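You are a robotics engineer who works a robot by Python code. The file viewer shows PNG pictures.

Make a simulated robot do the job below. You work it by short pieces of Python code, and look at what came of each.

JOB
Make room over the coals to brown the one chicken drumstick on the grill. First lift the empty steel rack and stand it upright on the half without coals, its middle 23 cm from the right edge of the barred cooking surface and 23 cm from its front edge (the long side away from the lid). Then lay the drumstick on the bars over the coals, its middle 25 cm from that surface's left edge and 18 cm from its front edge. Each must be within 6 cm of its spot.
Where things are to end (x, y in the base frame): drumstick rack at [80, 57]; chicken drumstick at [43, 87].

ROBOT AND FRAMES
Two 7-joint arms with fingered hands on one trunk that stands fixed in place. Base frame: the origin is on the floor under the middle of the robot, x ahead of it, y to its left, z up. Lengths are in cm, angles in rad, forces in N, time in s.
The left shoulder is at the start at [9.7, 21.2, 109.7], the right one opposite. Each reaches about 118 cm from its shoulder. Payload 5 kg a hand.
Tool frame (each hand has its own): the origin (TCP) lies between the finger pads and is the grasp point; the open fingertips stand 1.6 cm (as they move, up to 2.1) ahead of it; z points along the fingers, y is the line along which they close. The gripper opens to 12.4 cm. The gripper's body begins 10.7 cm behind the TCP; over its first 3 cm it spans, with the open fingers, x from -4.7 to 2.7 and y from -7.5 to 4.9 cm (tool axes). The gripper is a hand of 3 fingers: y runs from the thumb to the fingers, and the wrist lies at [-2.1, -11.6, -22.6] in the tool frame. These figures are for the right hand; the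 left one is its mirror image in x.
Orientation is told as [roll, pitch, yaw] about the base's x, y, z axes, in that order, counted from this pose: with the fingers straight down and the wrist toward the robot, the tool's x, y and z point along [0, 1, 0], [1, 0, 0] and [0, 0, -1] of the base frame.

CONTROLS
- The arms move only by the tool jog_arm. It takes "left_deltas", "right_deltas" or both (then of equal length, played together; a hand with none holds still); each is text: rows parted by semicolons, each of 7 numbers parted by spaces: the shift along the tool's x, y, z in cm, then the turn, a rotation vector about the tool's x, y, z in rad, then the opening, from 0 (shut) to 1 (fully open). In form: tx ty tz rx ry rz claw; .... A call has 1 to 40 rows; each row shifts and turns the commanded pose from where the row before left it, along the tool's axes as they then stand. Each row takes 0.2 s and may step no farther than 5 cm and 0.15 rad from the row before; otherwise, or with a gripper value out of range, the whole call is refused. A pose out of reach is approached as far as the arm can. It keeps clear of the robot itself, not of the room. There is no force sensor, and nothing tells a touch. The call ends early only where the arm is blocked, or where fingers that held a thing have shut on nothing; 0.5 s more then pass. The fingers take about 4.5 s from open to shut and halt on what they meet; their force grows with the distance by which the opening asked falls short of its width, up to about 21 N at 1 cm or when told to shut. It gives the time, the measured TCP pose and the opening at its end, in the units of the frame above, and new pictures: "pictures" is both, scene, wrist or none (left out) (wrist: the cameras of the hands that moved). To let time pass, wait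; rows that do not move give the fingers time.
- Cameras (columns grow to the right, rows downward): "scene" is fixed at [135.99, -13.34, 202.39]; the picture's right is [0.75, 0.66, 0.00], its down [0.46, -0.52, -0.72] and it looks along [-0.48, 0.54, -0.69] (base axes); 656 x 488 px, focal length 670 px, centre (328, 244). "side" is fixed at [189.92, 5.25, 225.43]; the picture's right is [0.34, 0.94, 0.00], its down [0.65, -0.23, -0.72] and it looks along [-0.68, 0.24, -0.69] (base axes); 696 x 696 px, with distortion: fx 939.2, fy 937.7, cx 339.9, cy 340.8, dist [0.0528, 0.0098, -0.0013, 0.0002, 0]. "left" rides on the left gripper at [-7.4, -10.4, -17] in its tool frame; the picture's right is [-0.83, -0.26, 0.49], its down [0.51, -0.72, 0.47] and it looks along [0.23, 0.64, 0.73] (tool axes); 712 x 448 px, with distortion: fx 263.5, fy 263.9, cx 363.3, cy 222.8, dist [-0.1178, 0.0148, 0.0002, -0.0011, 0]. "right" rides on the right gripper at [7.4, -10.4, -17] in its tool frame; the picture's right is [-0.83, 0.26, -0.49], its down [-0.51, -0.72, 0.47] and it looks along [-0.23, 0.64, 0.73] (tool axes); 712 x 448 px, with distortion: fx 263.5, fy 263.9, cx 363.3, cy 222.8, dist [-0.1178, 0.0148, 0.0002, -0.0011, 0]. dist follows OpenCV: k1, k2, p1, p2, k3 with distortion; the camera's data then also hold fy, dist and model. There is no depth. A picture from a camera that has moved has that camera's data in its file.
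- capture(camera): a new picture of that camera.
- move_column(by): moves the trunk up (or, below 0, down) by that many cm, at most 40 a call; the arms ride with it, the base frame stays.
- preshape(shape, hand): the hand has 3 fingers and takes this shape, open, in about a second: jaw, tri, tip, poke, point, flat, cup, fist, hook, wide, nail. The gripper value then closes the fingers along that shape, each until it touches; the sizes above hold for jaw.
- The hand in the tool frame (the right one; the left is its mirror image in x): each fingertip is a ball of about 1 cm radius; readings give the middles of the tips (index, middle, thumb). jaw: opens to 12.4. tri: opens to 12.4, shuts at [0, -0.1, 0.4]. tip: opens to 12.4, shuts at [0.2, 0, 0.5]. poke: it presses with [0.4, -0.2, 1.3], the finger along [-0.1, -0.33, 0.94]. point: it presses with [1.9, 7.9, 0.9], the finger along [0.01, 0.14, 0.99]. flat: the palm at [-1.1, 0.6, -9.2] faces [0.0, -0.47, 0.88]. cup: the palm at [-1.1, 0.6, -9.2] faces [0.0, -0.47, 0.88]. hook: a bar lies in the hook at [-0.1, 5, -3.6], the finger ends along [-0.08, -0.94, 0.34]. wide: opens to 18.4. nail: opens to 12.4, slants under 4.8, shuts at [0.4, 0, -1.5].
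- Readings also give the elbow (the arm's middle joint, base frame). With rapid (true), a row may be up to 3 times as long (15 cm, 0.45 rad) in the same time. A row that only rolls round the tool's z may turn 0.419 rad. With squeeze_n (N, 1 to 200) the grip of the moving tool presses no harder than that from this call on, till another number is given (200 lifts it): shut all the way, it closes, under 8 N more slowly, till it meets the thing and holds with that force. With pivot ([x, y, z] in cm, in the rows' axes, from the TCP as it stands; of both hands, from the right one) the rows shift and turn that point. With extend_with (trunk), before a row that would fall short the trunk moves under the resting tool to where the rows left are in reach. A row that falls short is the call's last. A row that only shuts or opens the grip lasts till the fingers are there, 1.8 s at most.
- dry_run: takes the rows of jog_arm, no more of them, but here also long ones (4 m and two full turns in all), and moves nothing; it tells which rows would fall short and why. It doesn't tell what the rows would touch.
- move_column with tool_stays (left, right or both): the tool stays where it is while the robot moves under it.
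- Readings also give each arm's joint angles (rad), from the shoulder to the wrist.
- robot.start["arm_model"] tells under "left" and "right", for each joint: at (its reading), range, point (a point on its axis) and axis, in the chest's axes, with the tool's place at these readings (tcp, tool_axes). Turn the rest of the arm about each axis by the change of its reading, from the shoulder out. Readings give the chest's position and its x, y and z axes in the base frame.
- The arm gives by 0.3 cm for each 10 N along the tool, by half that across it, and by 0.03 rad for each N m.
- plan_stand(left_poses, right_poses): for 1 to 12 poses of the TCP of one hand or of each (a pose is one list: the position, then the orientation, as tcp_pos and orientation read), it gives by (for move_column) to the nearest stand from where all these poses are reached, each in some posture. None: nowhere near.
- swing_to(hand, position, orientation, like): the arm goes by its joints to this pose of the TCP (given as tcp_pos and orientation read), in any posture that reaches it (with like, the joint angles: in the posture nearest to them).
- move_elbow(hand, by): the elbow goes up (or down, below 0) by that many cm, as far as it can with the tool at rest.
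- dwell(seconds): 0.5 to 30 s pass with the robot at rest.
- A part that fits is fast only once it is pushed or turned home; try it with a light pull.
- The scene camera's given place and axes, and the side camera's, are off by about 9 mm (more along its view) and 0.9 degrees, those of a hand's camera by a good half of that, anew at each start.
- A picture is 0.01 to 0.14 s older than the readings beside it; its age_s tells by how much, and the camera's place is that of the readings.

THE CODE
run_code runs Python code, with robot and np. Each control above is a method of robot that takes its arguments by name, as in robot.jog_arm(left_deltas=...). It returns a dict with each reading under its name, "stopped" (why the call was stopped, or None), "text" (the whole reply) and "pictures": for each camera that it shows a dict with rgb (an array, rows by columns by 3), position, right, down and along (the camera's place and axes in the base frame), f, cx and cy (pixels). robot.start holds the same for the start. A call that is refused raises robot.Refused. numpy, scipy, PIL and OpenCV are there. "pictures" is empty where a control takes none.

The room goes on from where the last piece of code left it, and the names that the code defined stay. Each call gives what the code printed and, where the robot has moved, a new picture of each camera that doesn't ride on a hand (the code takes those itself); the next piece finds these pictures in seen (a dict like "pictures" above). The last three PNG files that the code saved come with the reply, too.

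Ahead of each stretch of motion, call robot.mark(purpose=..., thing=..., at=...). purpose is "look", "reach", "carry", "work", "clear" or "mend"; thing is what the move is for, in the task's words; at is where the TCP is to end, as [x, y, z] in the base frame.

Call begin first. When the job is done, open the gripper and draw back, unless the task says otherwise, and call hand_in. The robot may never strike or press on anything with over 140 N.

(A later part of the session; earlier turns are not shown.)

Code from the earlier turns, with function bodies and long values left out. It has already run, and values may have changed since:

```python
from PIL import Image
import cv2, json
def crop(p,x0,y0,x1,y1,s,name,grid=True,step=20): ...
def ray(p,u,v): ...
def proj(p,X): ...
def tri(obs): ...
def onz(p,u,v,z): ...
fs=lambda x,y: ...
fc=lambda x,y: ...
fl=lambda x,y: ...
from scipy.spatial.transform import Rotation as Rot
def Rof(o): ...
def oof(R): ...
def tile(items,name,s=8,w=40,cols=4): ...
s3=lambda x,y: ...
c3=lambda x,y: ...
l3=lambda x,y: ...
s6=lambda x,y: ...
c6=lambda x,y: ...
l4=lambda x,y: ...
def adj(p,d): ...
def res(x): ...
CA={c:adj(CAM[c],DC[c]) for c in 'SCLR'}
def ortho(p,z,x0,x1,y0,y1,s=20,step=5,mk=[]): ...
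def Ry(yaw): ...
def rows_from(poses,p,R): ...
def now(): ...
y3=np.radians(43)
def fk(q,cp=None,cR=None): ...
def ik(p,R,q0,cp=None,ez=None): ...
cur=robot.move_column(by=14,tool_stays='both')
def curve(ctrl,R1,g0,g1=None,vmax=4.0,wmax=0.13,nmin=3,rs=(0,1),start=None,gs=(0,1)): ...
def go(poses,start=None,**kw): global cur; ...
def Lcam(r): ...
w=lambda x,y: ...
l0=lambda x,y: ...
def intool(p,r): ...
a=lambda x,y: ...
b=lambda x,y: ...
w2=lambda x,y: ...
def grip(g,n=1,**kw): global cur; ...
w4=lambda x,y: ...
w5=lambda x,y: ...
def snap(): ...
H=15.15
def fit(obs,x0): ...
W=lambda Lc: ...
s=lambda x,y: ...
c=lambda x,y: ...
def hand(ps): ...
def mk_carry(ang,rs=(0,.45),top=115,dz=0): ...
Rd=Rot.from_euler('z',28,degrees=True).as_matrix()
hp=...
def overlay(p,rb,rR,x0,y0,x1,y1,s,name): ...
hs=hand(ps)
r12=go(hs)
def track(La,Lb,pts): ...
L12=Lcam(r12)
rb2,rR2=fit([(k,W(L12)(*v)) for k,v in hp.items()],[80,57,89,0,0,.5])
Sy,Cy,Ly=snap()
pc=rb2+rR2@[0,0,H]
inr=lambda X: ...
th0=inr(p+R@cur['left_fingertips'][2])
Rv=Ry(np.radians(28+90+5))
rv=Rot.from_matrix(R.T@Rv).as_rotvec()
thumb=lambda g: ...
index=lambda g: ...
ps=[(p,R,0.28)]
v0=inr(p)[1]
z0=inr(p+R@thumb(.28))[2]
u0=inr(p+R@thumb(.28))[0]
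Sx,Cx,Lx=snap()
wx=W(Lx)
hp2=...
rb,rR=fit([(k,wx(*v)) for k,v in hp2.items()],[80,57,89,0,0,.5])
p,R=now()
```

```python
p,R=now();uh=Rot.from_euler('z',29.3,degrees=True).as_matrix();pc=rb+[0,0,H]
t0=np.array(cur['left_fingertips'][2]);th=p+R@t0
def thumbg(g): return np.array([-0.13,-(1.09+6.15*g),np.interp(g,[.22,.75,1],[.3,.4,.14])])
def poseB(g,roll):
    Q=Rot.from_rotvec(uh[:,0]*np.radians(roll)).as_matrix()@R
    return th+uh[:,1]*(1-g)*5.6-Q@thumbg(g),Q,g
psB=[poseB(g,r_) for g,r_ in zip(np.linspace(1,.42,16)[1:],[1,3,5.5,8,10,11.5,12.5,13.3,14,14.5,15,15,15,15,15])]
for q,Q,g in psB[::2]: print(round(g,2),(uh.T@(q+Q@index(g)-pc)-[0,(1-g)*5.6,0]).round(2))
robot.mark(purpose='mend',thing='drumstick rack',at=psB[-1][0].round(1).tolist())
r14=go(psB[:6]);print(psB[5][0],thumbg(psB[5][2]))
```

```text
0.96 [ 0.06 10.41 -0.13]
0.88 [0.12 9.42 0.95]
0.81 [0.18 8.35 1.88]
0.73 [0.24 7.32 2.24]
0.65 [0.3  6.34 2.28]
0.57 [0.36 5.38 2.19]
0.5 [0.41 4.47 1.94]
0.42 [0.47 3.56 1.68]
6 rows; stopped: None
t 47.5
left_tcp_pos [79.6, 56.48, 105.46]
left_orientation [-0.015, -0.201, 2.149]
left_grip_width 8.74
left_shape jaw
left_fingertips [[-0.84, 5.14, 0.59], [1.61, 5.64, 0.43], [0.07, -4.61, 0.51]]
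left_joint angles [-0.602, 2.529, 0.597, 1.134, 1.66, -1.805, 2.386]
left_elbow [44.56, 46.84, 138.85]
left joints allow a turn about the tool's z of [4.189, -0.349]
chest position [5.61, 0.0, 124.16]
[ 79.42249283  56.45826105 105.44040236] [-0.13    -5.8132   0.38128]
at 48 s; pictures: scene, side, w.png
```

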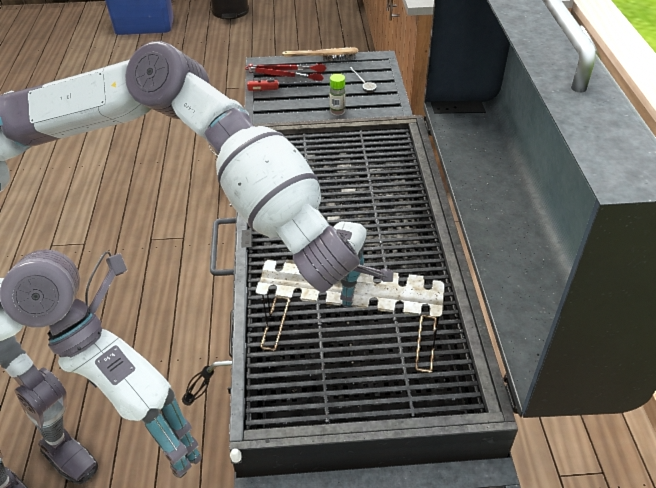

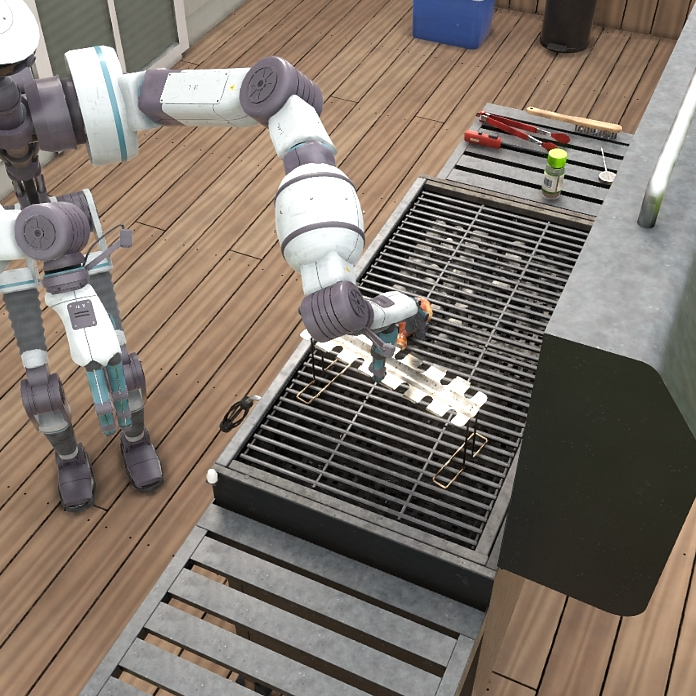

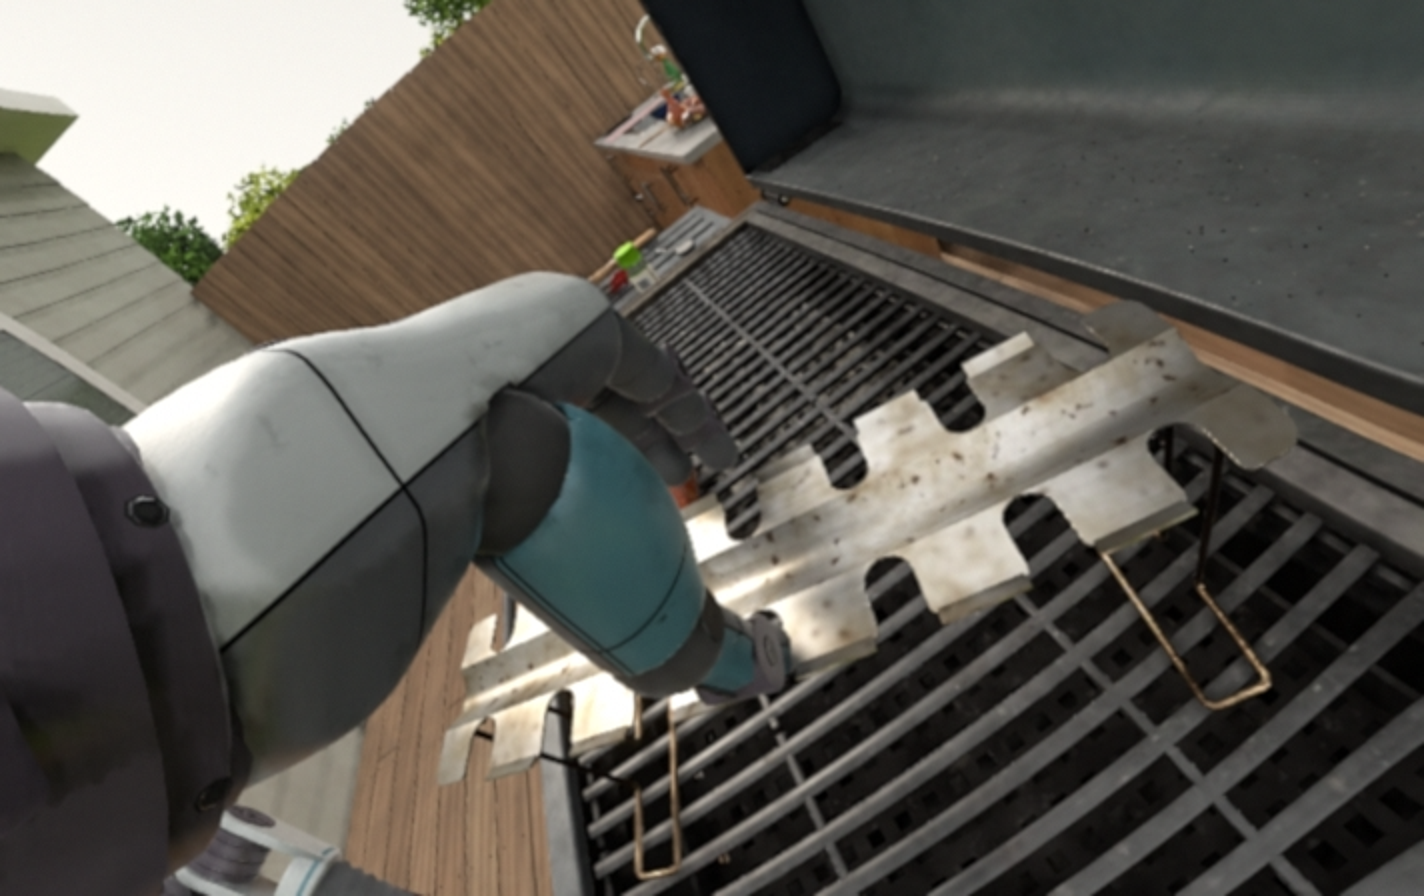

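```python
Sx,Cx,Lx=snap();wx=W(Lx)
print(np.abs(Lx['rgb'].astype(int)-r14['pictures']['left']['rgb']).mean())
hp3={'f6R':(1026,332),'f6L':(961,366),'f5R':(911,390),'f5L':(853,421),'f4R':(809,442),'f4L':(756,468),'n6R':(1197,513),'n6L':(1105,553),'n5R':(1029,587),'n5L':(945,624),'n4R':(875,652),'n2R':(632,740),'n2L':(573,757),'n1R':(534,767),'n1L':(487,780),'Rin':(1208,709),'Ron':(1271,685),'Lin':(677,872),'Lon':(639,877)}
rb,rR=fit([(k,wx(*v)) for k,v in hp3.items()],[80,57,89,0,0,.5])
p,R=now()
for t in cur['left_fingertips']: print('tip in rack',(rR.T@(p+R@t-rb)-[0,0,H]).round(2),(p+R@t).round(2))
overlay(Sx,rb,rR,285,290,500,500,5,'a.png');overlay(Lx,rb,rR,0,0,712,448,2,'w.png')
```

```text
10.39306091994382
base [79.98 56.15 89.01] rpy [-0.2 -0.1 28.6] plate [ 79.94  56.17 104.16] res [0.5 1.3 1.8 1.3 1.9 2.7 1.  0.6 1.  1.2 0.8 4.  1.6 1.8 0.5 1.5 1.4 1.3
 1.2]
{'Ron': [98.8, 58.5, 89.1], 'Rof': [92.2, 70.6, 89.0], 'Lon': [67.8, 41.7, 89.0], 'Lof': [61.2, 53.8, 89.0]}
tip in rack [0.29 5.63 1.77] [ 77.5   61.26 105.92]
tip in rack [-2.19  5.9   2.  ] [ 75.19  60.31 106.14]
tip in rack [ 0.14 -3.97 -0.14] [ 81.96  52.75 104.04]
at 49 s; pictures: a.png, w.png
```

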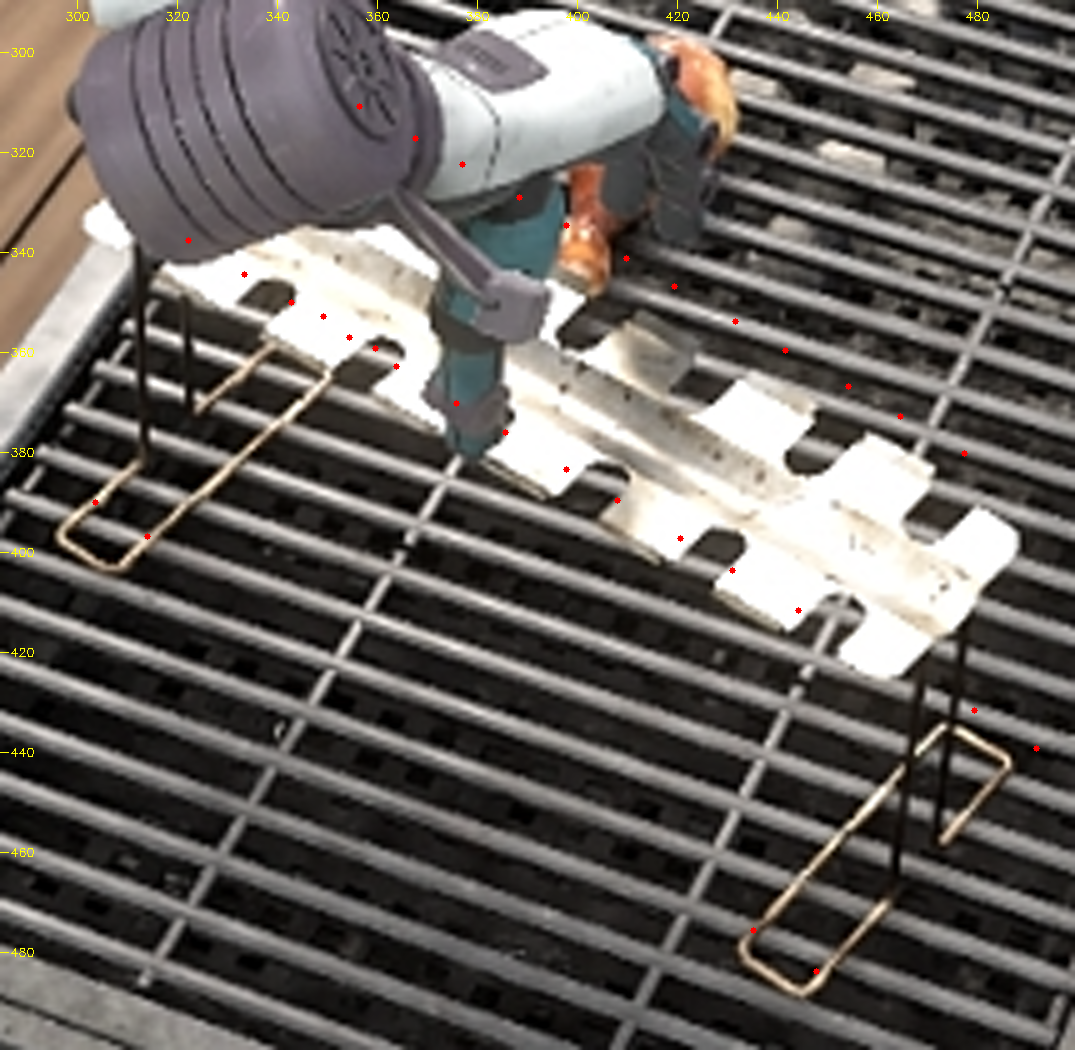

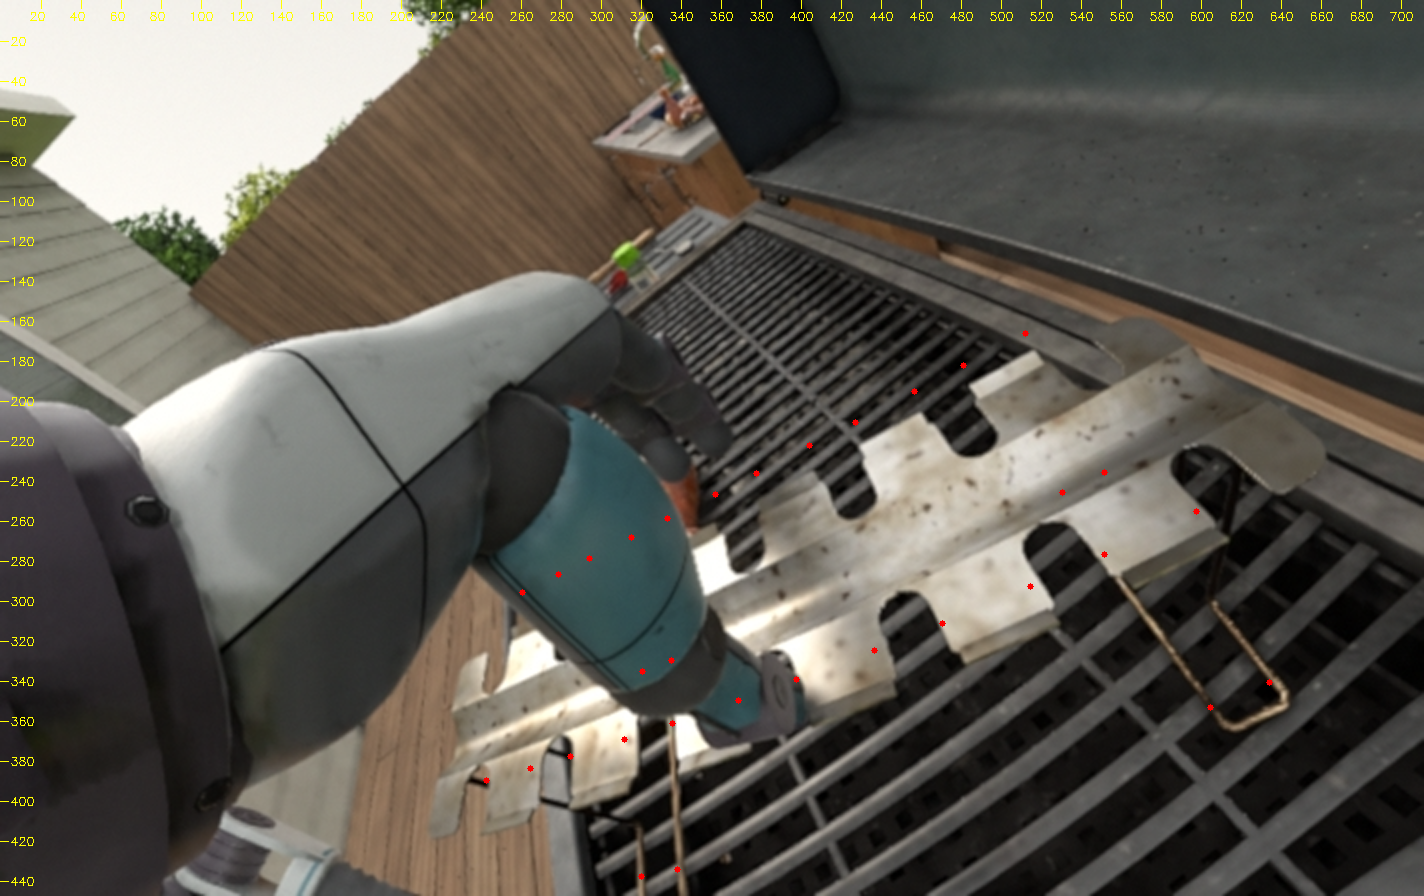

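```python
r15=go(psB[6:]);print(psB[-1][0],thumbg(psB[-1][2]))
```

```text
9 rows; stopped: None
t 51.9
left_tcp_pos [79.37, 56.46, 105.45]
left_orientation [-0.01, -0.256, 2.146]
left_grip_width 5.09
left_shape jaw
left_fingertips [[-0.93, 3.48, 0.52], [1.49, 3.55, 0.46], [-0.02, -3.66, 0.36]]
left_joint angles [-0.616, 2.557, 0.579, 1.121, 1.649, -1.831, 2.381]
left_elbow [45.09, 46.09, 138.79]
left joints allow a turn about the tool's z of [4.189, -0.349]
chest position [5.54, 0.05, 124.08]
[ 79.63908616  56.3420504  105.18675682] [-0.13       -3.673       0.33773585]
at 52 s; pictures: scene, side, w.png
```

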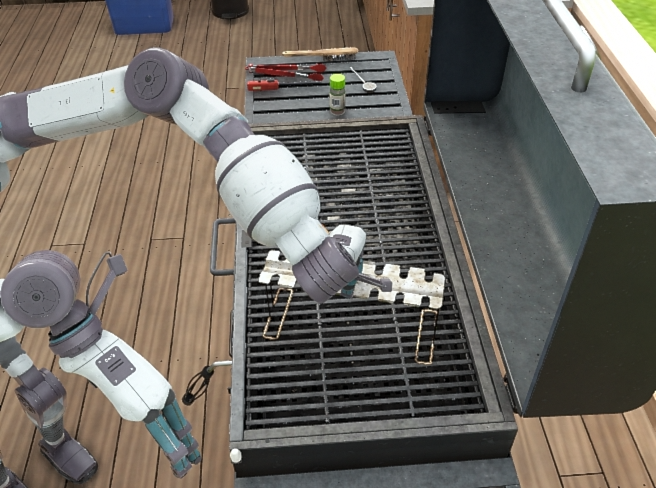

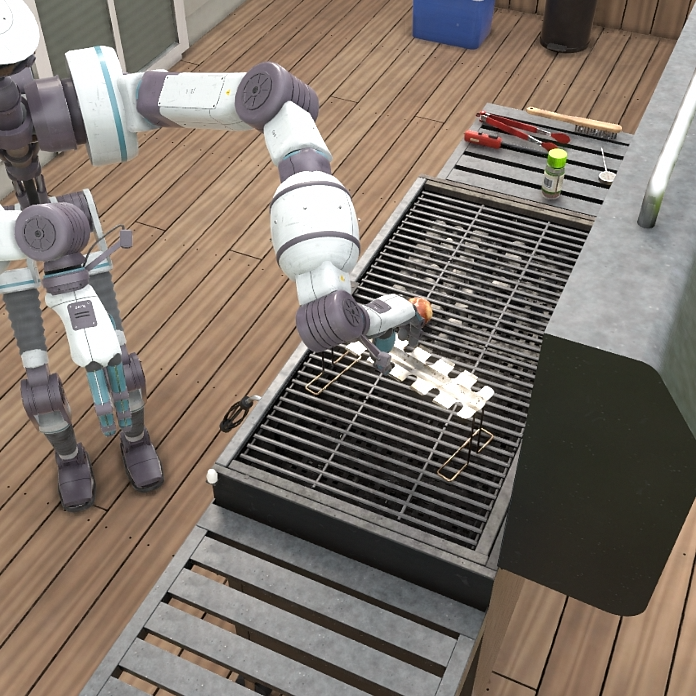

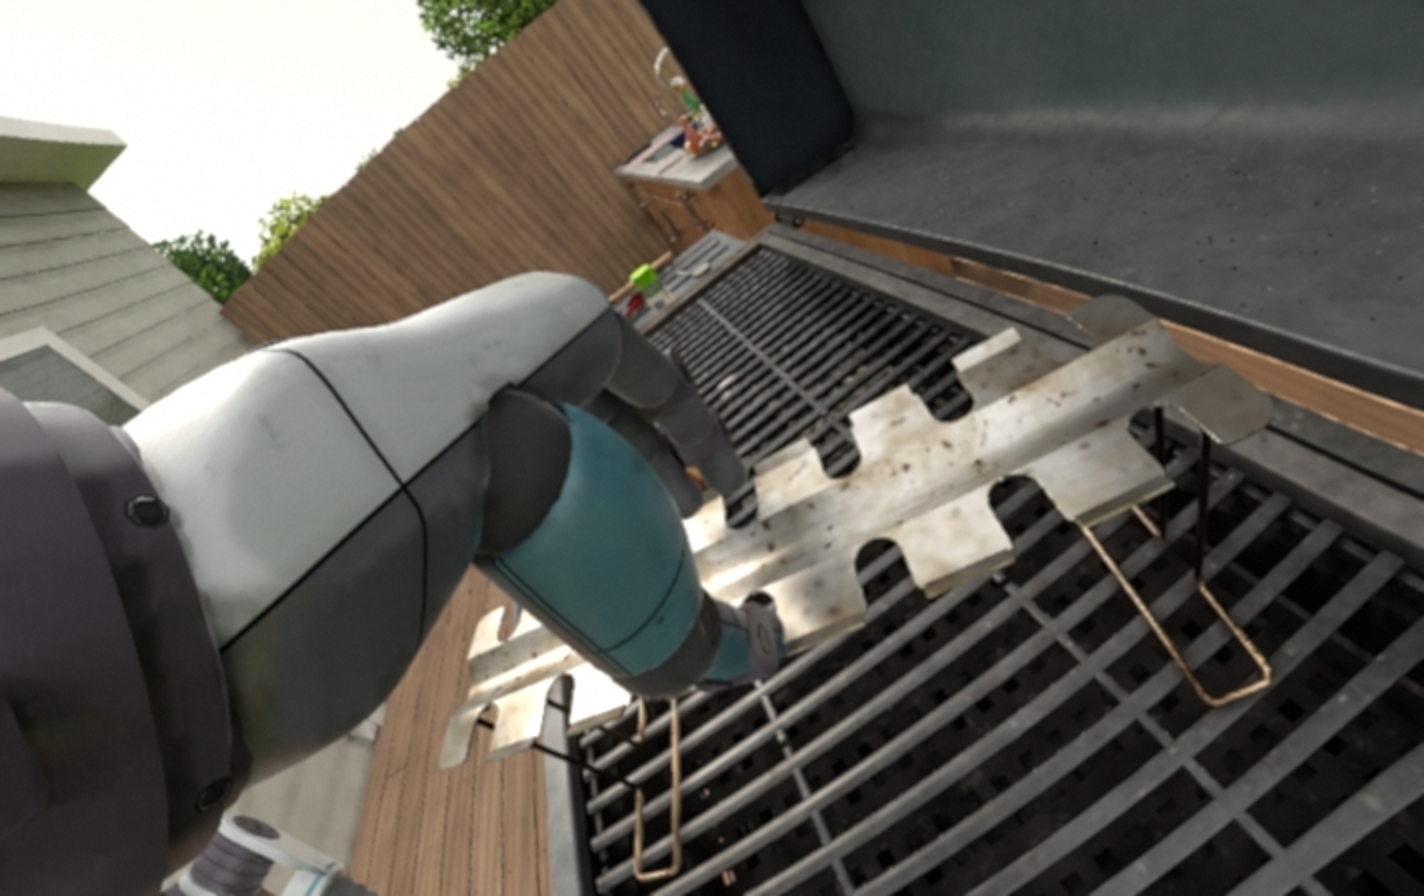

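```python
Sx,Cx,Lx=snap();wx=W(Lx)
crop(Sx,285,290,500,500,5,'a.png');Image.fromarray(Lx['rgb']).resize((1424,896),Image.BICUBIC).save('w.png')
```

```text
at 52 s; pictures: a.png, w.png
```

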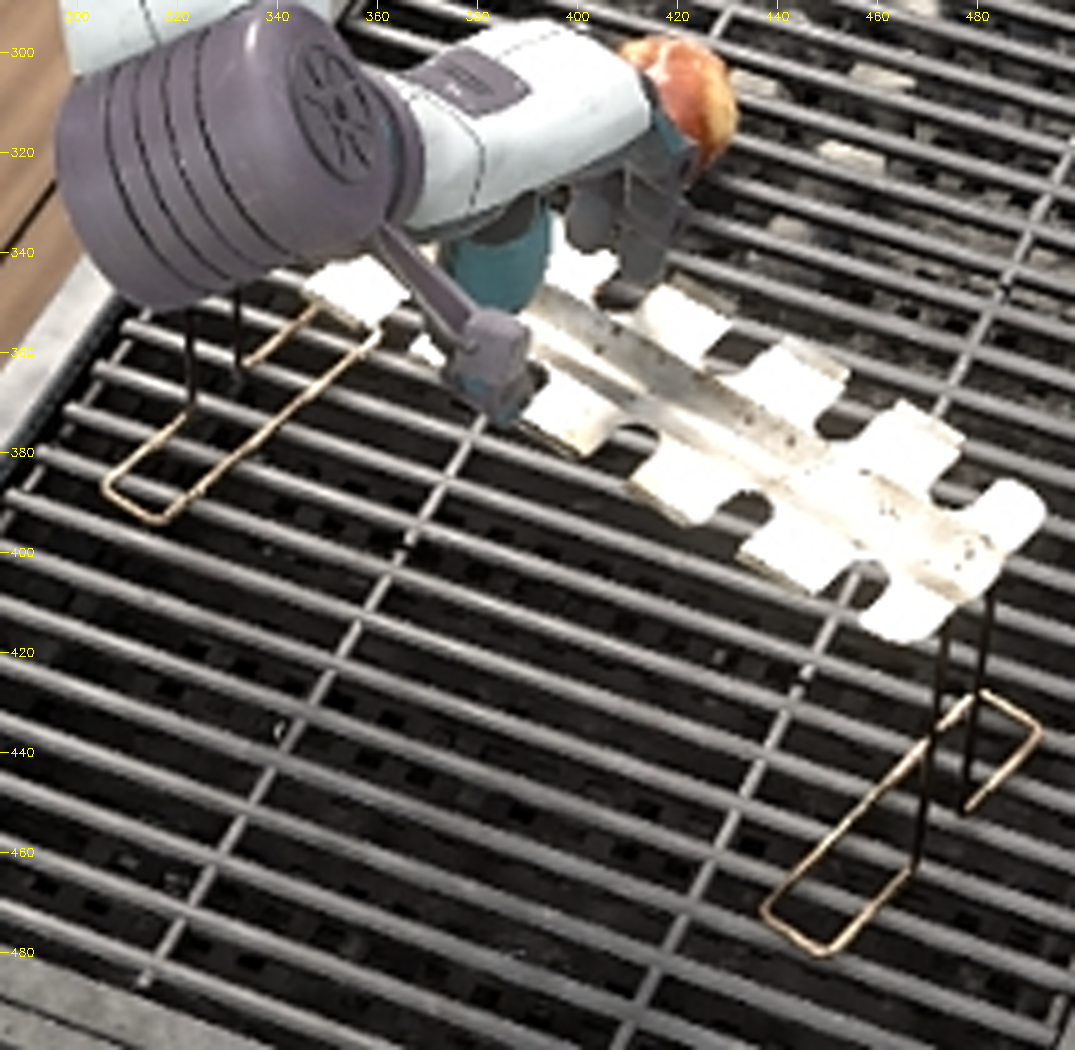

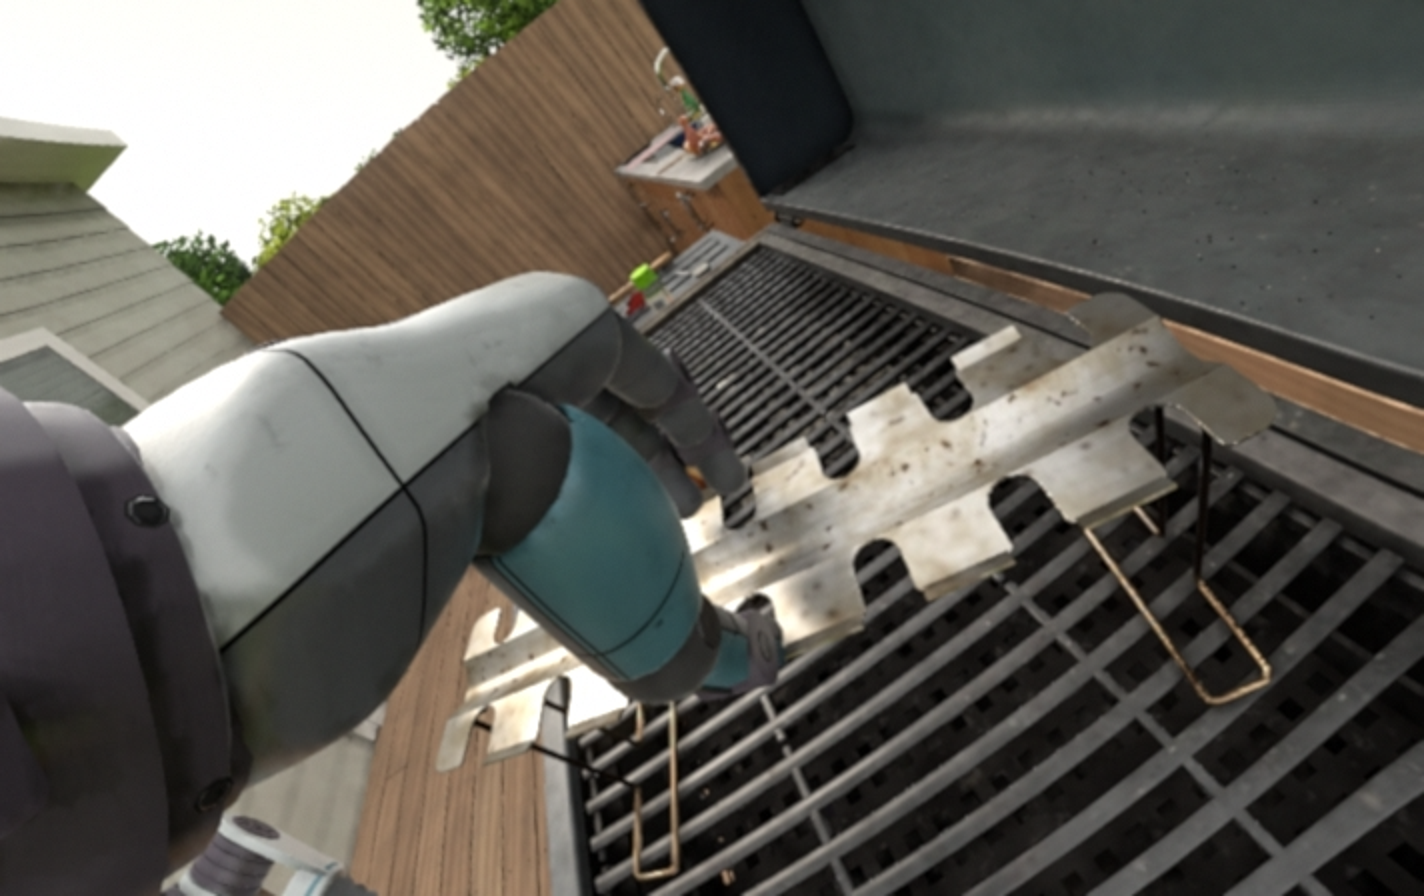

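```python
hp4={'f6R':(1014,323),'f6L':(950,358),'f5R':(904,382),'f5L':(846,414),'f4R':(805,436),'f4L':(752,464),'n6R':(1178,488),'n6L':(1086,531),'n5R':(1014,565),'n5L':(930,602),'n4R':(864,629),'n2L':(569,735),'n1R':(529,751),'n1L':(483,765),'Rin':(1208,703),'Ron':(1271,678),'Lin':(675,871),'Lon':(638,877)}
s5=lambda x,y:(Sx,285+x/5-.5,290+y/5-.5)
rb,rR=fit([(k,wx(*v)) for k,v in hp4.items()],[80,57,89,0,0,.5])
p,R=now()
for t in cur['left_fingertips']: print('tip in rack',(rR.T@(p+R@t-rb)-[0,0,H]).round(2),(p+R@t).round(2))
fit([(k,wx(*v)) for k,v in hp4.items()]+[('Rin',s5(762,912)),('Ron',s5(826,954)),('Rof',s5(1041,728)),('Rif',s5(981,691)),('Lin',s5(161,522)),('Lon',s5(105,486))],[80,57,89,0,0,.5])
```

```text
base [79.26 57.03 89.  ] rpy [ 1.  -0.1 28.7] plate [ 79.37  56.78 104.15] res [1.3 1.8 1.3 1.4 1.  0.8 0.5 0.6 0.7 1.1 1.2 2.8 1.3 0.3 1.3 1.  1.5 1. ]
{'Ron': [98.1, 59.4, 88.9], 'Rof': [91.4, 71.5, 89.1], 'Lon': [67.1, 42.5, 88.9], 'Lof': [60.5, 54.6, 89.1]}
tip in rack [0.52 3.31 1.63] [ 78.25  59.9  105.84]
tip in rack [-1.9   3.19  1.69] [ 76.19  58.63 105.89]
tip in rack [ 0.13 -3.72  0.1 ] [ 81.27  53.58 104.18]
base [79.26 56.98 88.99] rpy [ 0.9 -0.  28.7] plate [ 79.37  56.78 104.14] res [1.6 1.9 1.5 1.5 1.2 1.  0.5 0.6 0.7 1.2 1.3 2.9 1.5 0.1 1.4 0.7 1.1 0.5
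 1.1 0.8 1.4 1.1 0.2 0.9]
{'Ron': [98.1, 59.4, 88.9], 'Rof': [91.4, 71.5, 89.1], 'Lon': [67.1, 42.5, 88.9], 'Lof': [60.5, 54.6, 89.1]}
at 52 s; pictures: none, as the robot has not moved
```

```python
p,R=now();tm=np.array(cur['left_fingertips'][1]);m0=p+R@tm;uh=Rot.from_euler('z',28.7,degrees=True).as_matrix()
ps=[]
for a_,dz in zip([1.5,3.5,6,8.5,11,13.5,16,18,19],[.2,.4,.45,.45,.45,.45,.45,.45,.45]):
    Q=Rot.from_rotvec(-uh[:,0]*np.radians(a_)).as_matrix()@R
    ps.append((m0-[0,0,dz]-Q@tm,Q,.42))
print([(ps[-1][0]+ps[-1][1]@t).round(2) for t in cur['left_fingertips']])
robot.mark(purpose='mend',thing='drumstick rack',at=ps[-1][0].round(1).tolist())
r16=go(ps);p,R=now();print([(p+R@t).round(2) for t in cur['left_fingertips']])
Sx,Cx,Lx=snap();overlay(Sx,rb,rR,285,290,500,500,5,'a.png')
```

```text
[array([ 78.26,  59.88, 105.35]), array([ 76.19,  58.63, 105.44]), array([ 81.35,  53.42, 106.06])]
9 rows; stopped: None
t 54.1
left_tcp_pos [79.48, 56.31, 105.87]
left_orientation [0.013, 0.069, 2.142]
left_grip_width 5.21
left_shape jaw
left_fingertips [[-0.93, 3.48, 0.52], [1.49, 3.55, 0.46], [-0.02, -3.66, 0.36]]
left_joint angles [-0.55, 2.403, 0.675, 1.182, 1.74, -1.703, 2.351]
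left_elbow [40.57, 51.85, 139.7]
left joints allow a turn about the tool's z of [4.189, -0.873]
chest position [5.56, 0.1, 124.03]
[array([ 78.4,  59.7, 105.1]), array([ 76.32,  58.46, 105.19]), array([ 81.48,  53.23, 105.76])]
at 54 s; pictures: scene, side, w.png, a.png
```

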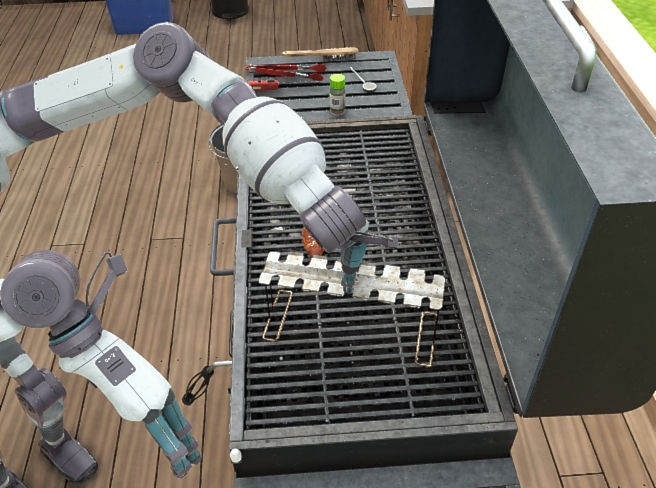

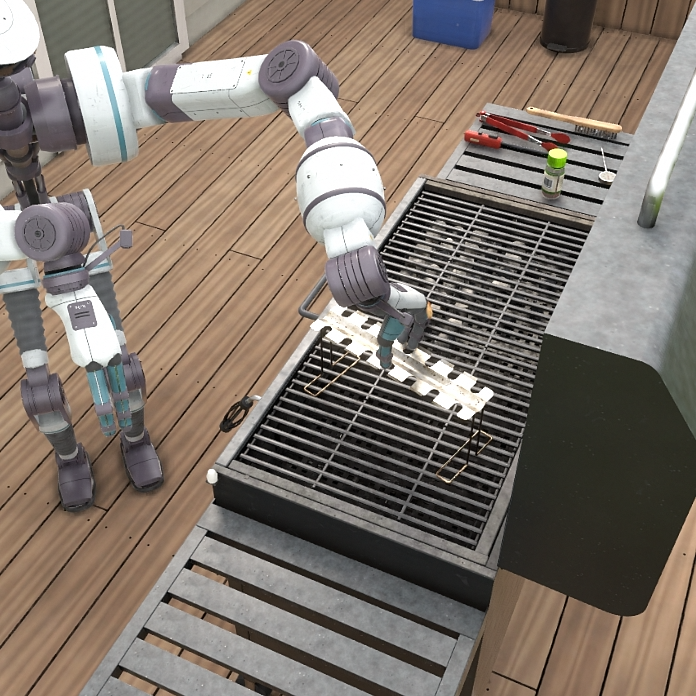

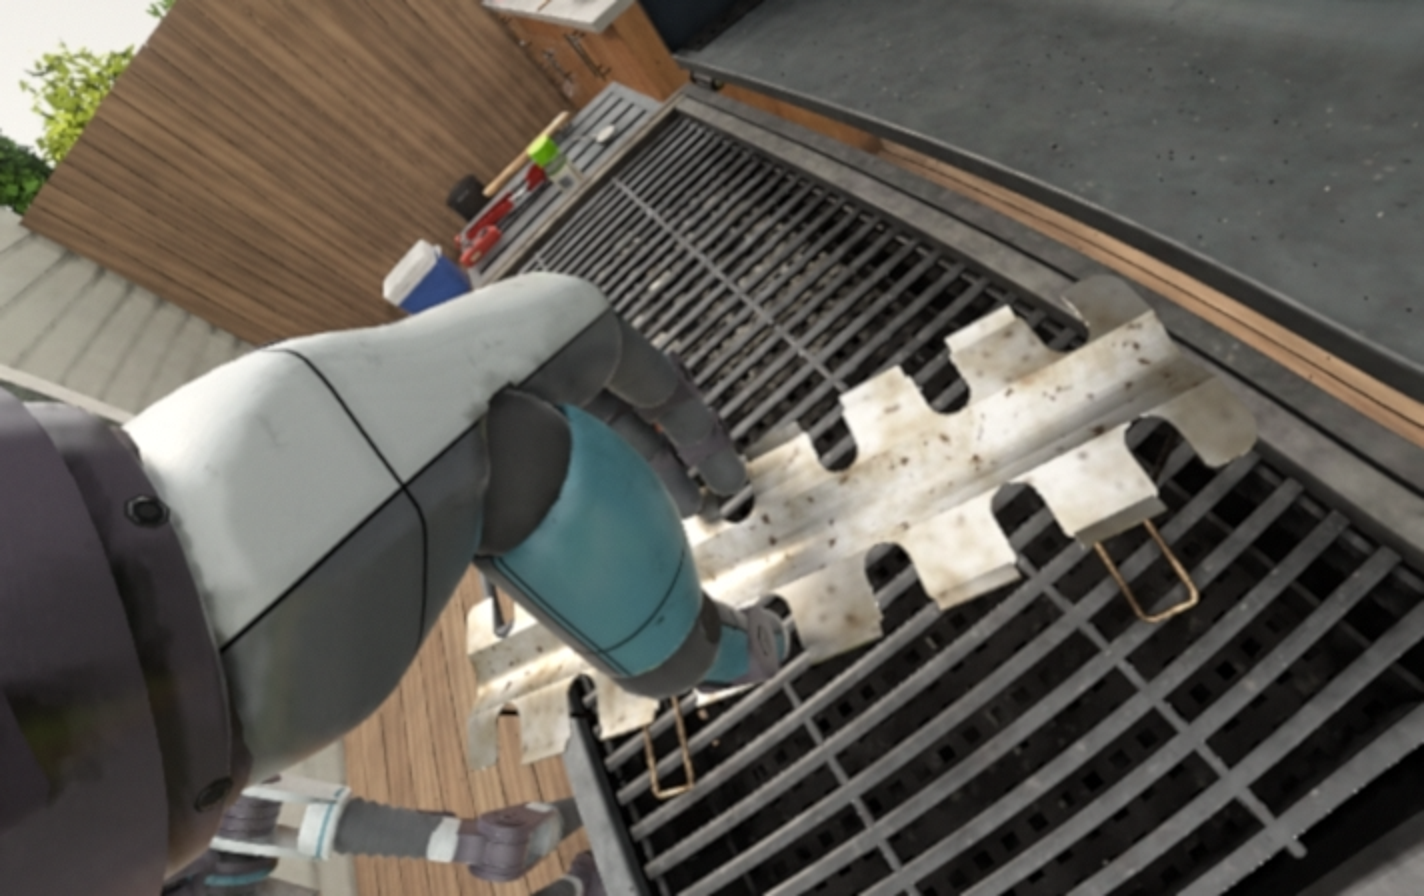

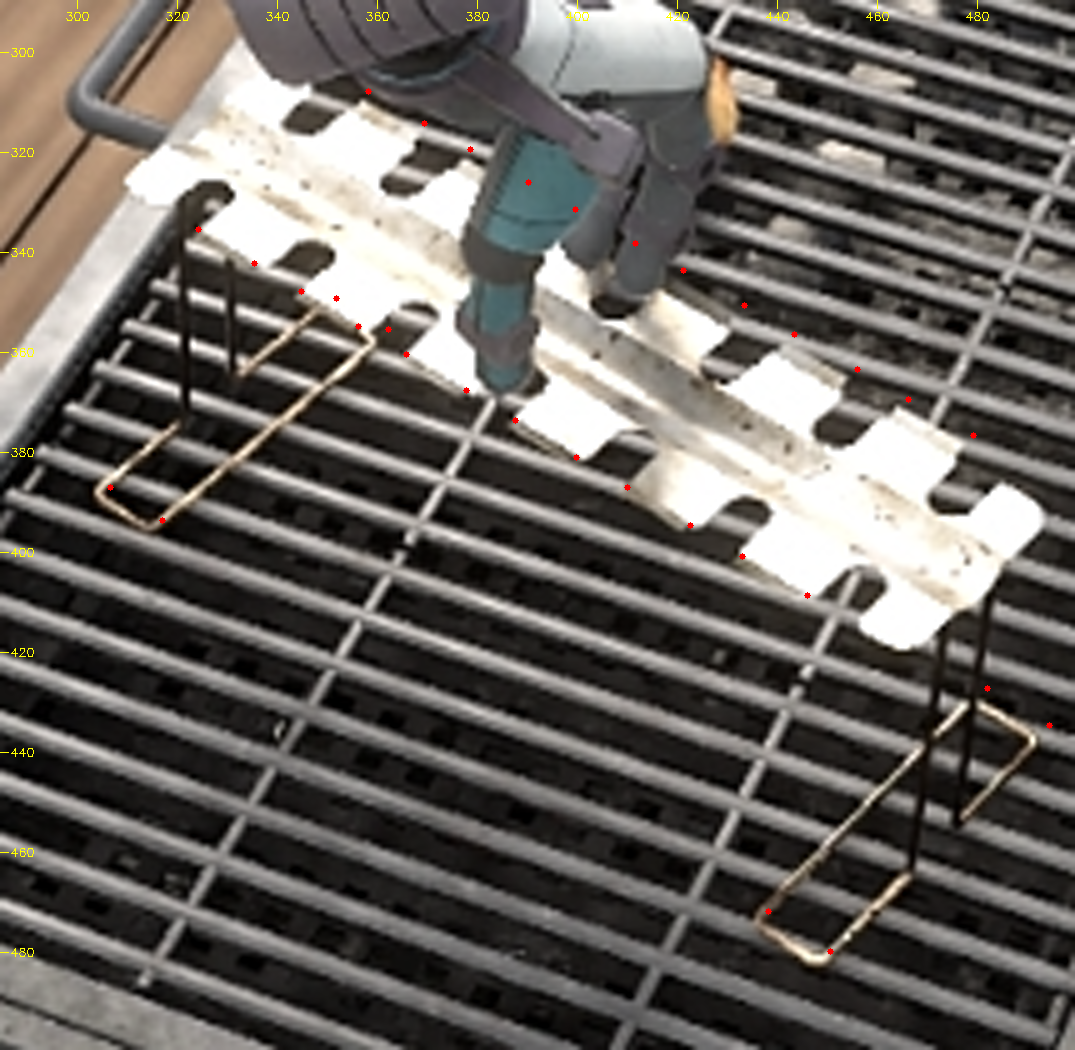

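```python
from scipy import ndimage as ni
def dmask(p,X):
    im=p['rgb'].astype(int);m=(im[...,0]-im[...,2]>28)|(im.min(2)>190)&(im[...,0]-im[...,2]>12)
    uv=proj(p,X)[0];lab,n=ni.label(ni.binary_opening(ni.binary_fill_holes(m)))
    return lab==lab[int(round(uv[1])),int(round(uv[0]))]
ad=np.radians(133);ud=np.array([np.cos(ad),np.sin(ad),0]);vd=np.array([ud[1],-ud[0],0]);d0=np.array([58,69.5,0])
gu,gv,gz=np.meshgrid(np.arange(-11,9,.2),np.arange(-6,6,.2),np.arange(88.6,97,.2),indexing='ij')
V=d0+gu[...,None]*ud+gv[...,None]*vd+gz[...,None]*np.array([0,0,1.])
def hull(views):
    ok=np.ones(gu.shape,bool)
    for p in views:
        m=dmask(p,[57,70.5,91]);uv=proj(p,V.reshape(-1,3))
        ok&=(ni.map_coordinates(m.astype(float),[uv[:,1],uv[:,0]],order=1)>.5).reshape(gu.shape)
    for i in range(0,gu.shape[0],5):
        if ok[i].any(): print(round(gu[i,0,0],1),'v',gv[i][ok[i]].min().round(1),gv[i][ok[i]].max().round(1),'z',gz[i][ok[i]].min().round(1),gz[i][ok[i]].max().round(1),'c',gv[i][ok[i]].mean().round(1),gz[i][ok[i]].mean().round(1))
    print('centroid',V[ok].mean(0).round(2),gu[ok].mean().round(2))
hull([CA['S'],CA['C'],CA['L']])
crop(CA['S'],375,285,450,360,10,'a.png');crop(CA['C'],280,210,350,285,10,'b.png')
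```

```text
-9.0 v -0.6 1.0 z 89.8 90.6 c 0.1 90.2
-8.0 v -1.6 1.6 z 88.6 93.2 c -0.1 90.7
-7.0 v -2.0 1.6 z 88.6 95.6 c -0.1 91.0
-6.0 v -1.4 1.2 z 88.6 96.4 c -0.2 91.5
-5.0 v -1.6 1.0 z 88.6 95.8 c -0.4 91.4
-4.0 v -2.0 1.4 z 88.6 96.0 c -0.5 91.8
-3.0 v -2.4 1.8 z 88.6 96.8 c -0.6 91.9
-2.0 v -2.8 2.0 z 88.6 97.0 c -0.5 91.9
-1.0 v -3.0 2.4 z 88.6 97.0 c -0.5 91.9
-0.0 v -3.2 2.8 z 88.6 96.8 c -0.3 92.0
1.0 v -3.4 3.0 z 88.6 96.2 c -0.2 91.9
2.0 v -3.4 3.4 z 88.6 95.4 c -0.1 91.6
3.0 v -3.4 3.0 z 88.6 94.4 c -0.1 91.2
4.0 v -3.0 2.6 z 88.6 93.4 c -0.1 90.9
5.0 v -1.8 2.2 z 88.6 92.6 c 0.1 90.3
centroid [58.25 68.85 91.56] -0.65
at 54 s; pictures: a.png, b.png
```

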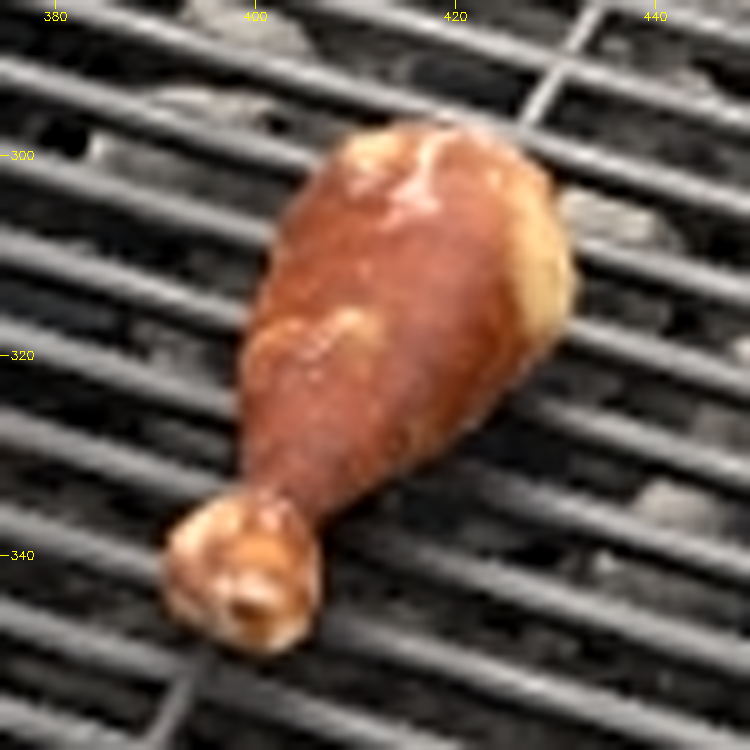

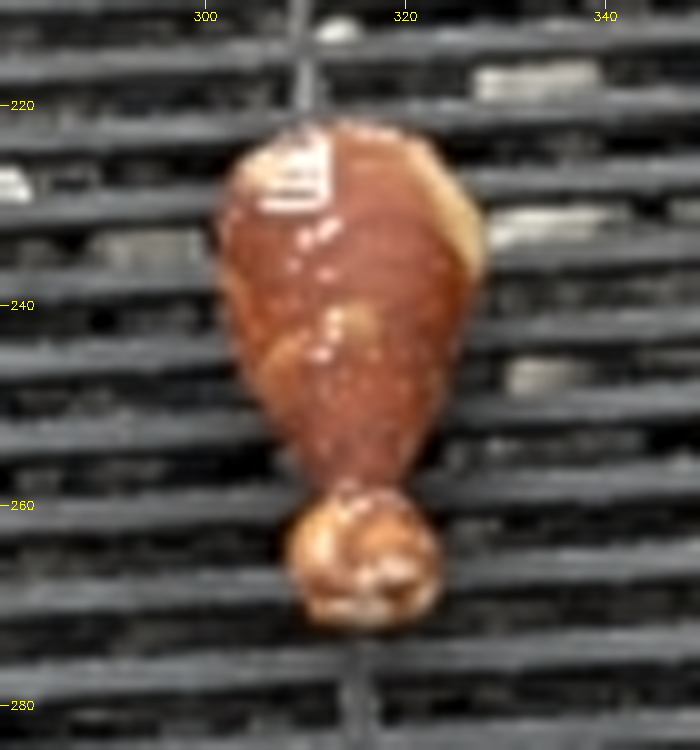

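```python
GD=d0+1.2*ud-0.15*vd+[0,0,91.0]
p,R=now()
ps=curve([p+[0,0,9],p+[-6,4,7],GD+[0,0,21],GD+[0,0,15],GD+[0,0,8]],Ry(y3),.42,.86,vmax=3.2,wmax=.12,rs=(.1,.88),gs=(.1,.95))
for q,Q,g in ps[::2]:
    pts=np.array([q+Q@t for t in (thumb(g),index(g),[-7.4,-10.4,-17])]);rl=(pts-[79.5,56.5,104.2])@uh
    print(round(g,2),rl[:,1:].round(1).tolist())
robot.mark(purpose='reach',thing='chicken drumstick',at=GD.round(1).tolist())
assert all(((r_[2]>2.2)|(r_[1]>8.5)) for q,Q,g in ps[3:] for r_ in (np.array([q+Q@t for t in (thumb(g),index(g),[-7.4,-10.4,-17])])-[79.5,56.5,104.2])@uh)
r17=go(ps)
Sx,Cx,Lx=snap();hull([CA['S'],CA['C'],CA['L'],Lx])
Image.fromarray(ortho(Lx,91.1,47,69,58,80,s=36,mk=[GD,GD-3.3*vd,GD+3.3*vd+1.55*ud,GD+3.3*vd-.85*ud])).save('a.png')
```

```text
0.42 [[-3.8, 1.9], [3.4, 1.3], [-8.8, 19.5]]
0.42 [[-3.5, 4.0], [3.7, 3.4], [-8.5, 21.7]]
0.46 [[-1.3, 7.1], [6.3, 6.5], [-7.3, 24.7]]
0.53 [[2.5, 7.9], [10.4, 7.3], [-4.6, 25.5]]
0.59 [[6.7, 7.5], [14.4, 7.0], [-1.2, 25.0]]
0.66 [[11.1, 6.3], [18.0, 5.9], [2.7, 23.8]]
0.73 [[15.6, 4.4], [21.0, 4.1], [7.1, 21.8]]
0.79 [[19.6, 1.1], [23.0, 0.9], [11.3, 18.4]]
0.85 [[21.1, -3.0], [23.5, -3.1], [13.1, 14.3]]
0.86 [[21.2, -5.2], [23.6, -5.3], [13.1, 12.1]]
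20 rows; stopped: None
t 58.4
left_tcp_pos [57.0, 70.34, 98.98]
left_orientation [0.0, 0.005, 0.751]
left_grip_width 10.84
left_shape jaw
left_fingertips [[-0.83, 6.26, 0.52], [1.56, 6.31, 0.55], [0.05, -6.39, 0.41]]
left_joint angles [0.129, 1.218, 0.614, 1.925, 0.841, -1.473, 0.84]
left_elbow [5.05, 66.59, 108.35]
left joints allow a turn about the tool's z of [3.665, -2.269]
chest position [5.67, 0.03, 123.89]
-8.0 v -1.6 1.6 z 88.6 93.2 c -0.0 90.7
-7.0 v -1.8 1.6 z 88.6 95.4 c -0.1 90.8
-6.0 v -1.2 1.2 z 88.6 95.0 c -0.1 90.9
-5.0 v -1.6 1.0 z 88.6 95.8 c -0.4 91.5
-4.0 v -2.0 1.4 z 88.6 96.0 c -0.5 91.8
-3.0 v -2.4 1.8 z 88.6 96.8 c -0.6 91.9
-2.0 v -2.6 2.0 z 88.6 97.0 c -0.5 91.9
-1.0 v -3.0 2.4 z 88.6 97.0 c -0.4 92.0
-0.0 v -3.2 2.8 z 88.6 96.8 c -0.3 92.0
1.0 v -3.2 3.0 z 88.6 96.2 c -0.2 91.9
2.0 v -3.4 3.4 z 88.6 95.4 c -0.1 91.6
3.0 v -3.2 3.0 z 88.6 94.4 c -0.1 91.2
4.0 v -2.4 2.6 z 88.6 93.4 c 0.1 90.8
5.0 v -1.4 2.2 z 88.6 92.2 c 0.3 89.9
centroid [58.24 68.9  91.55] -0.6
at 58 s; pictures: scene, side, w.png, a.png
```

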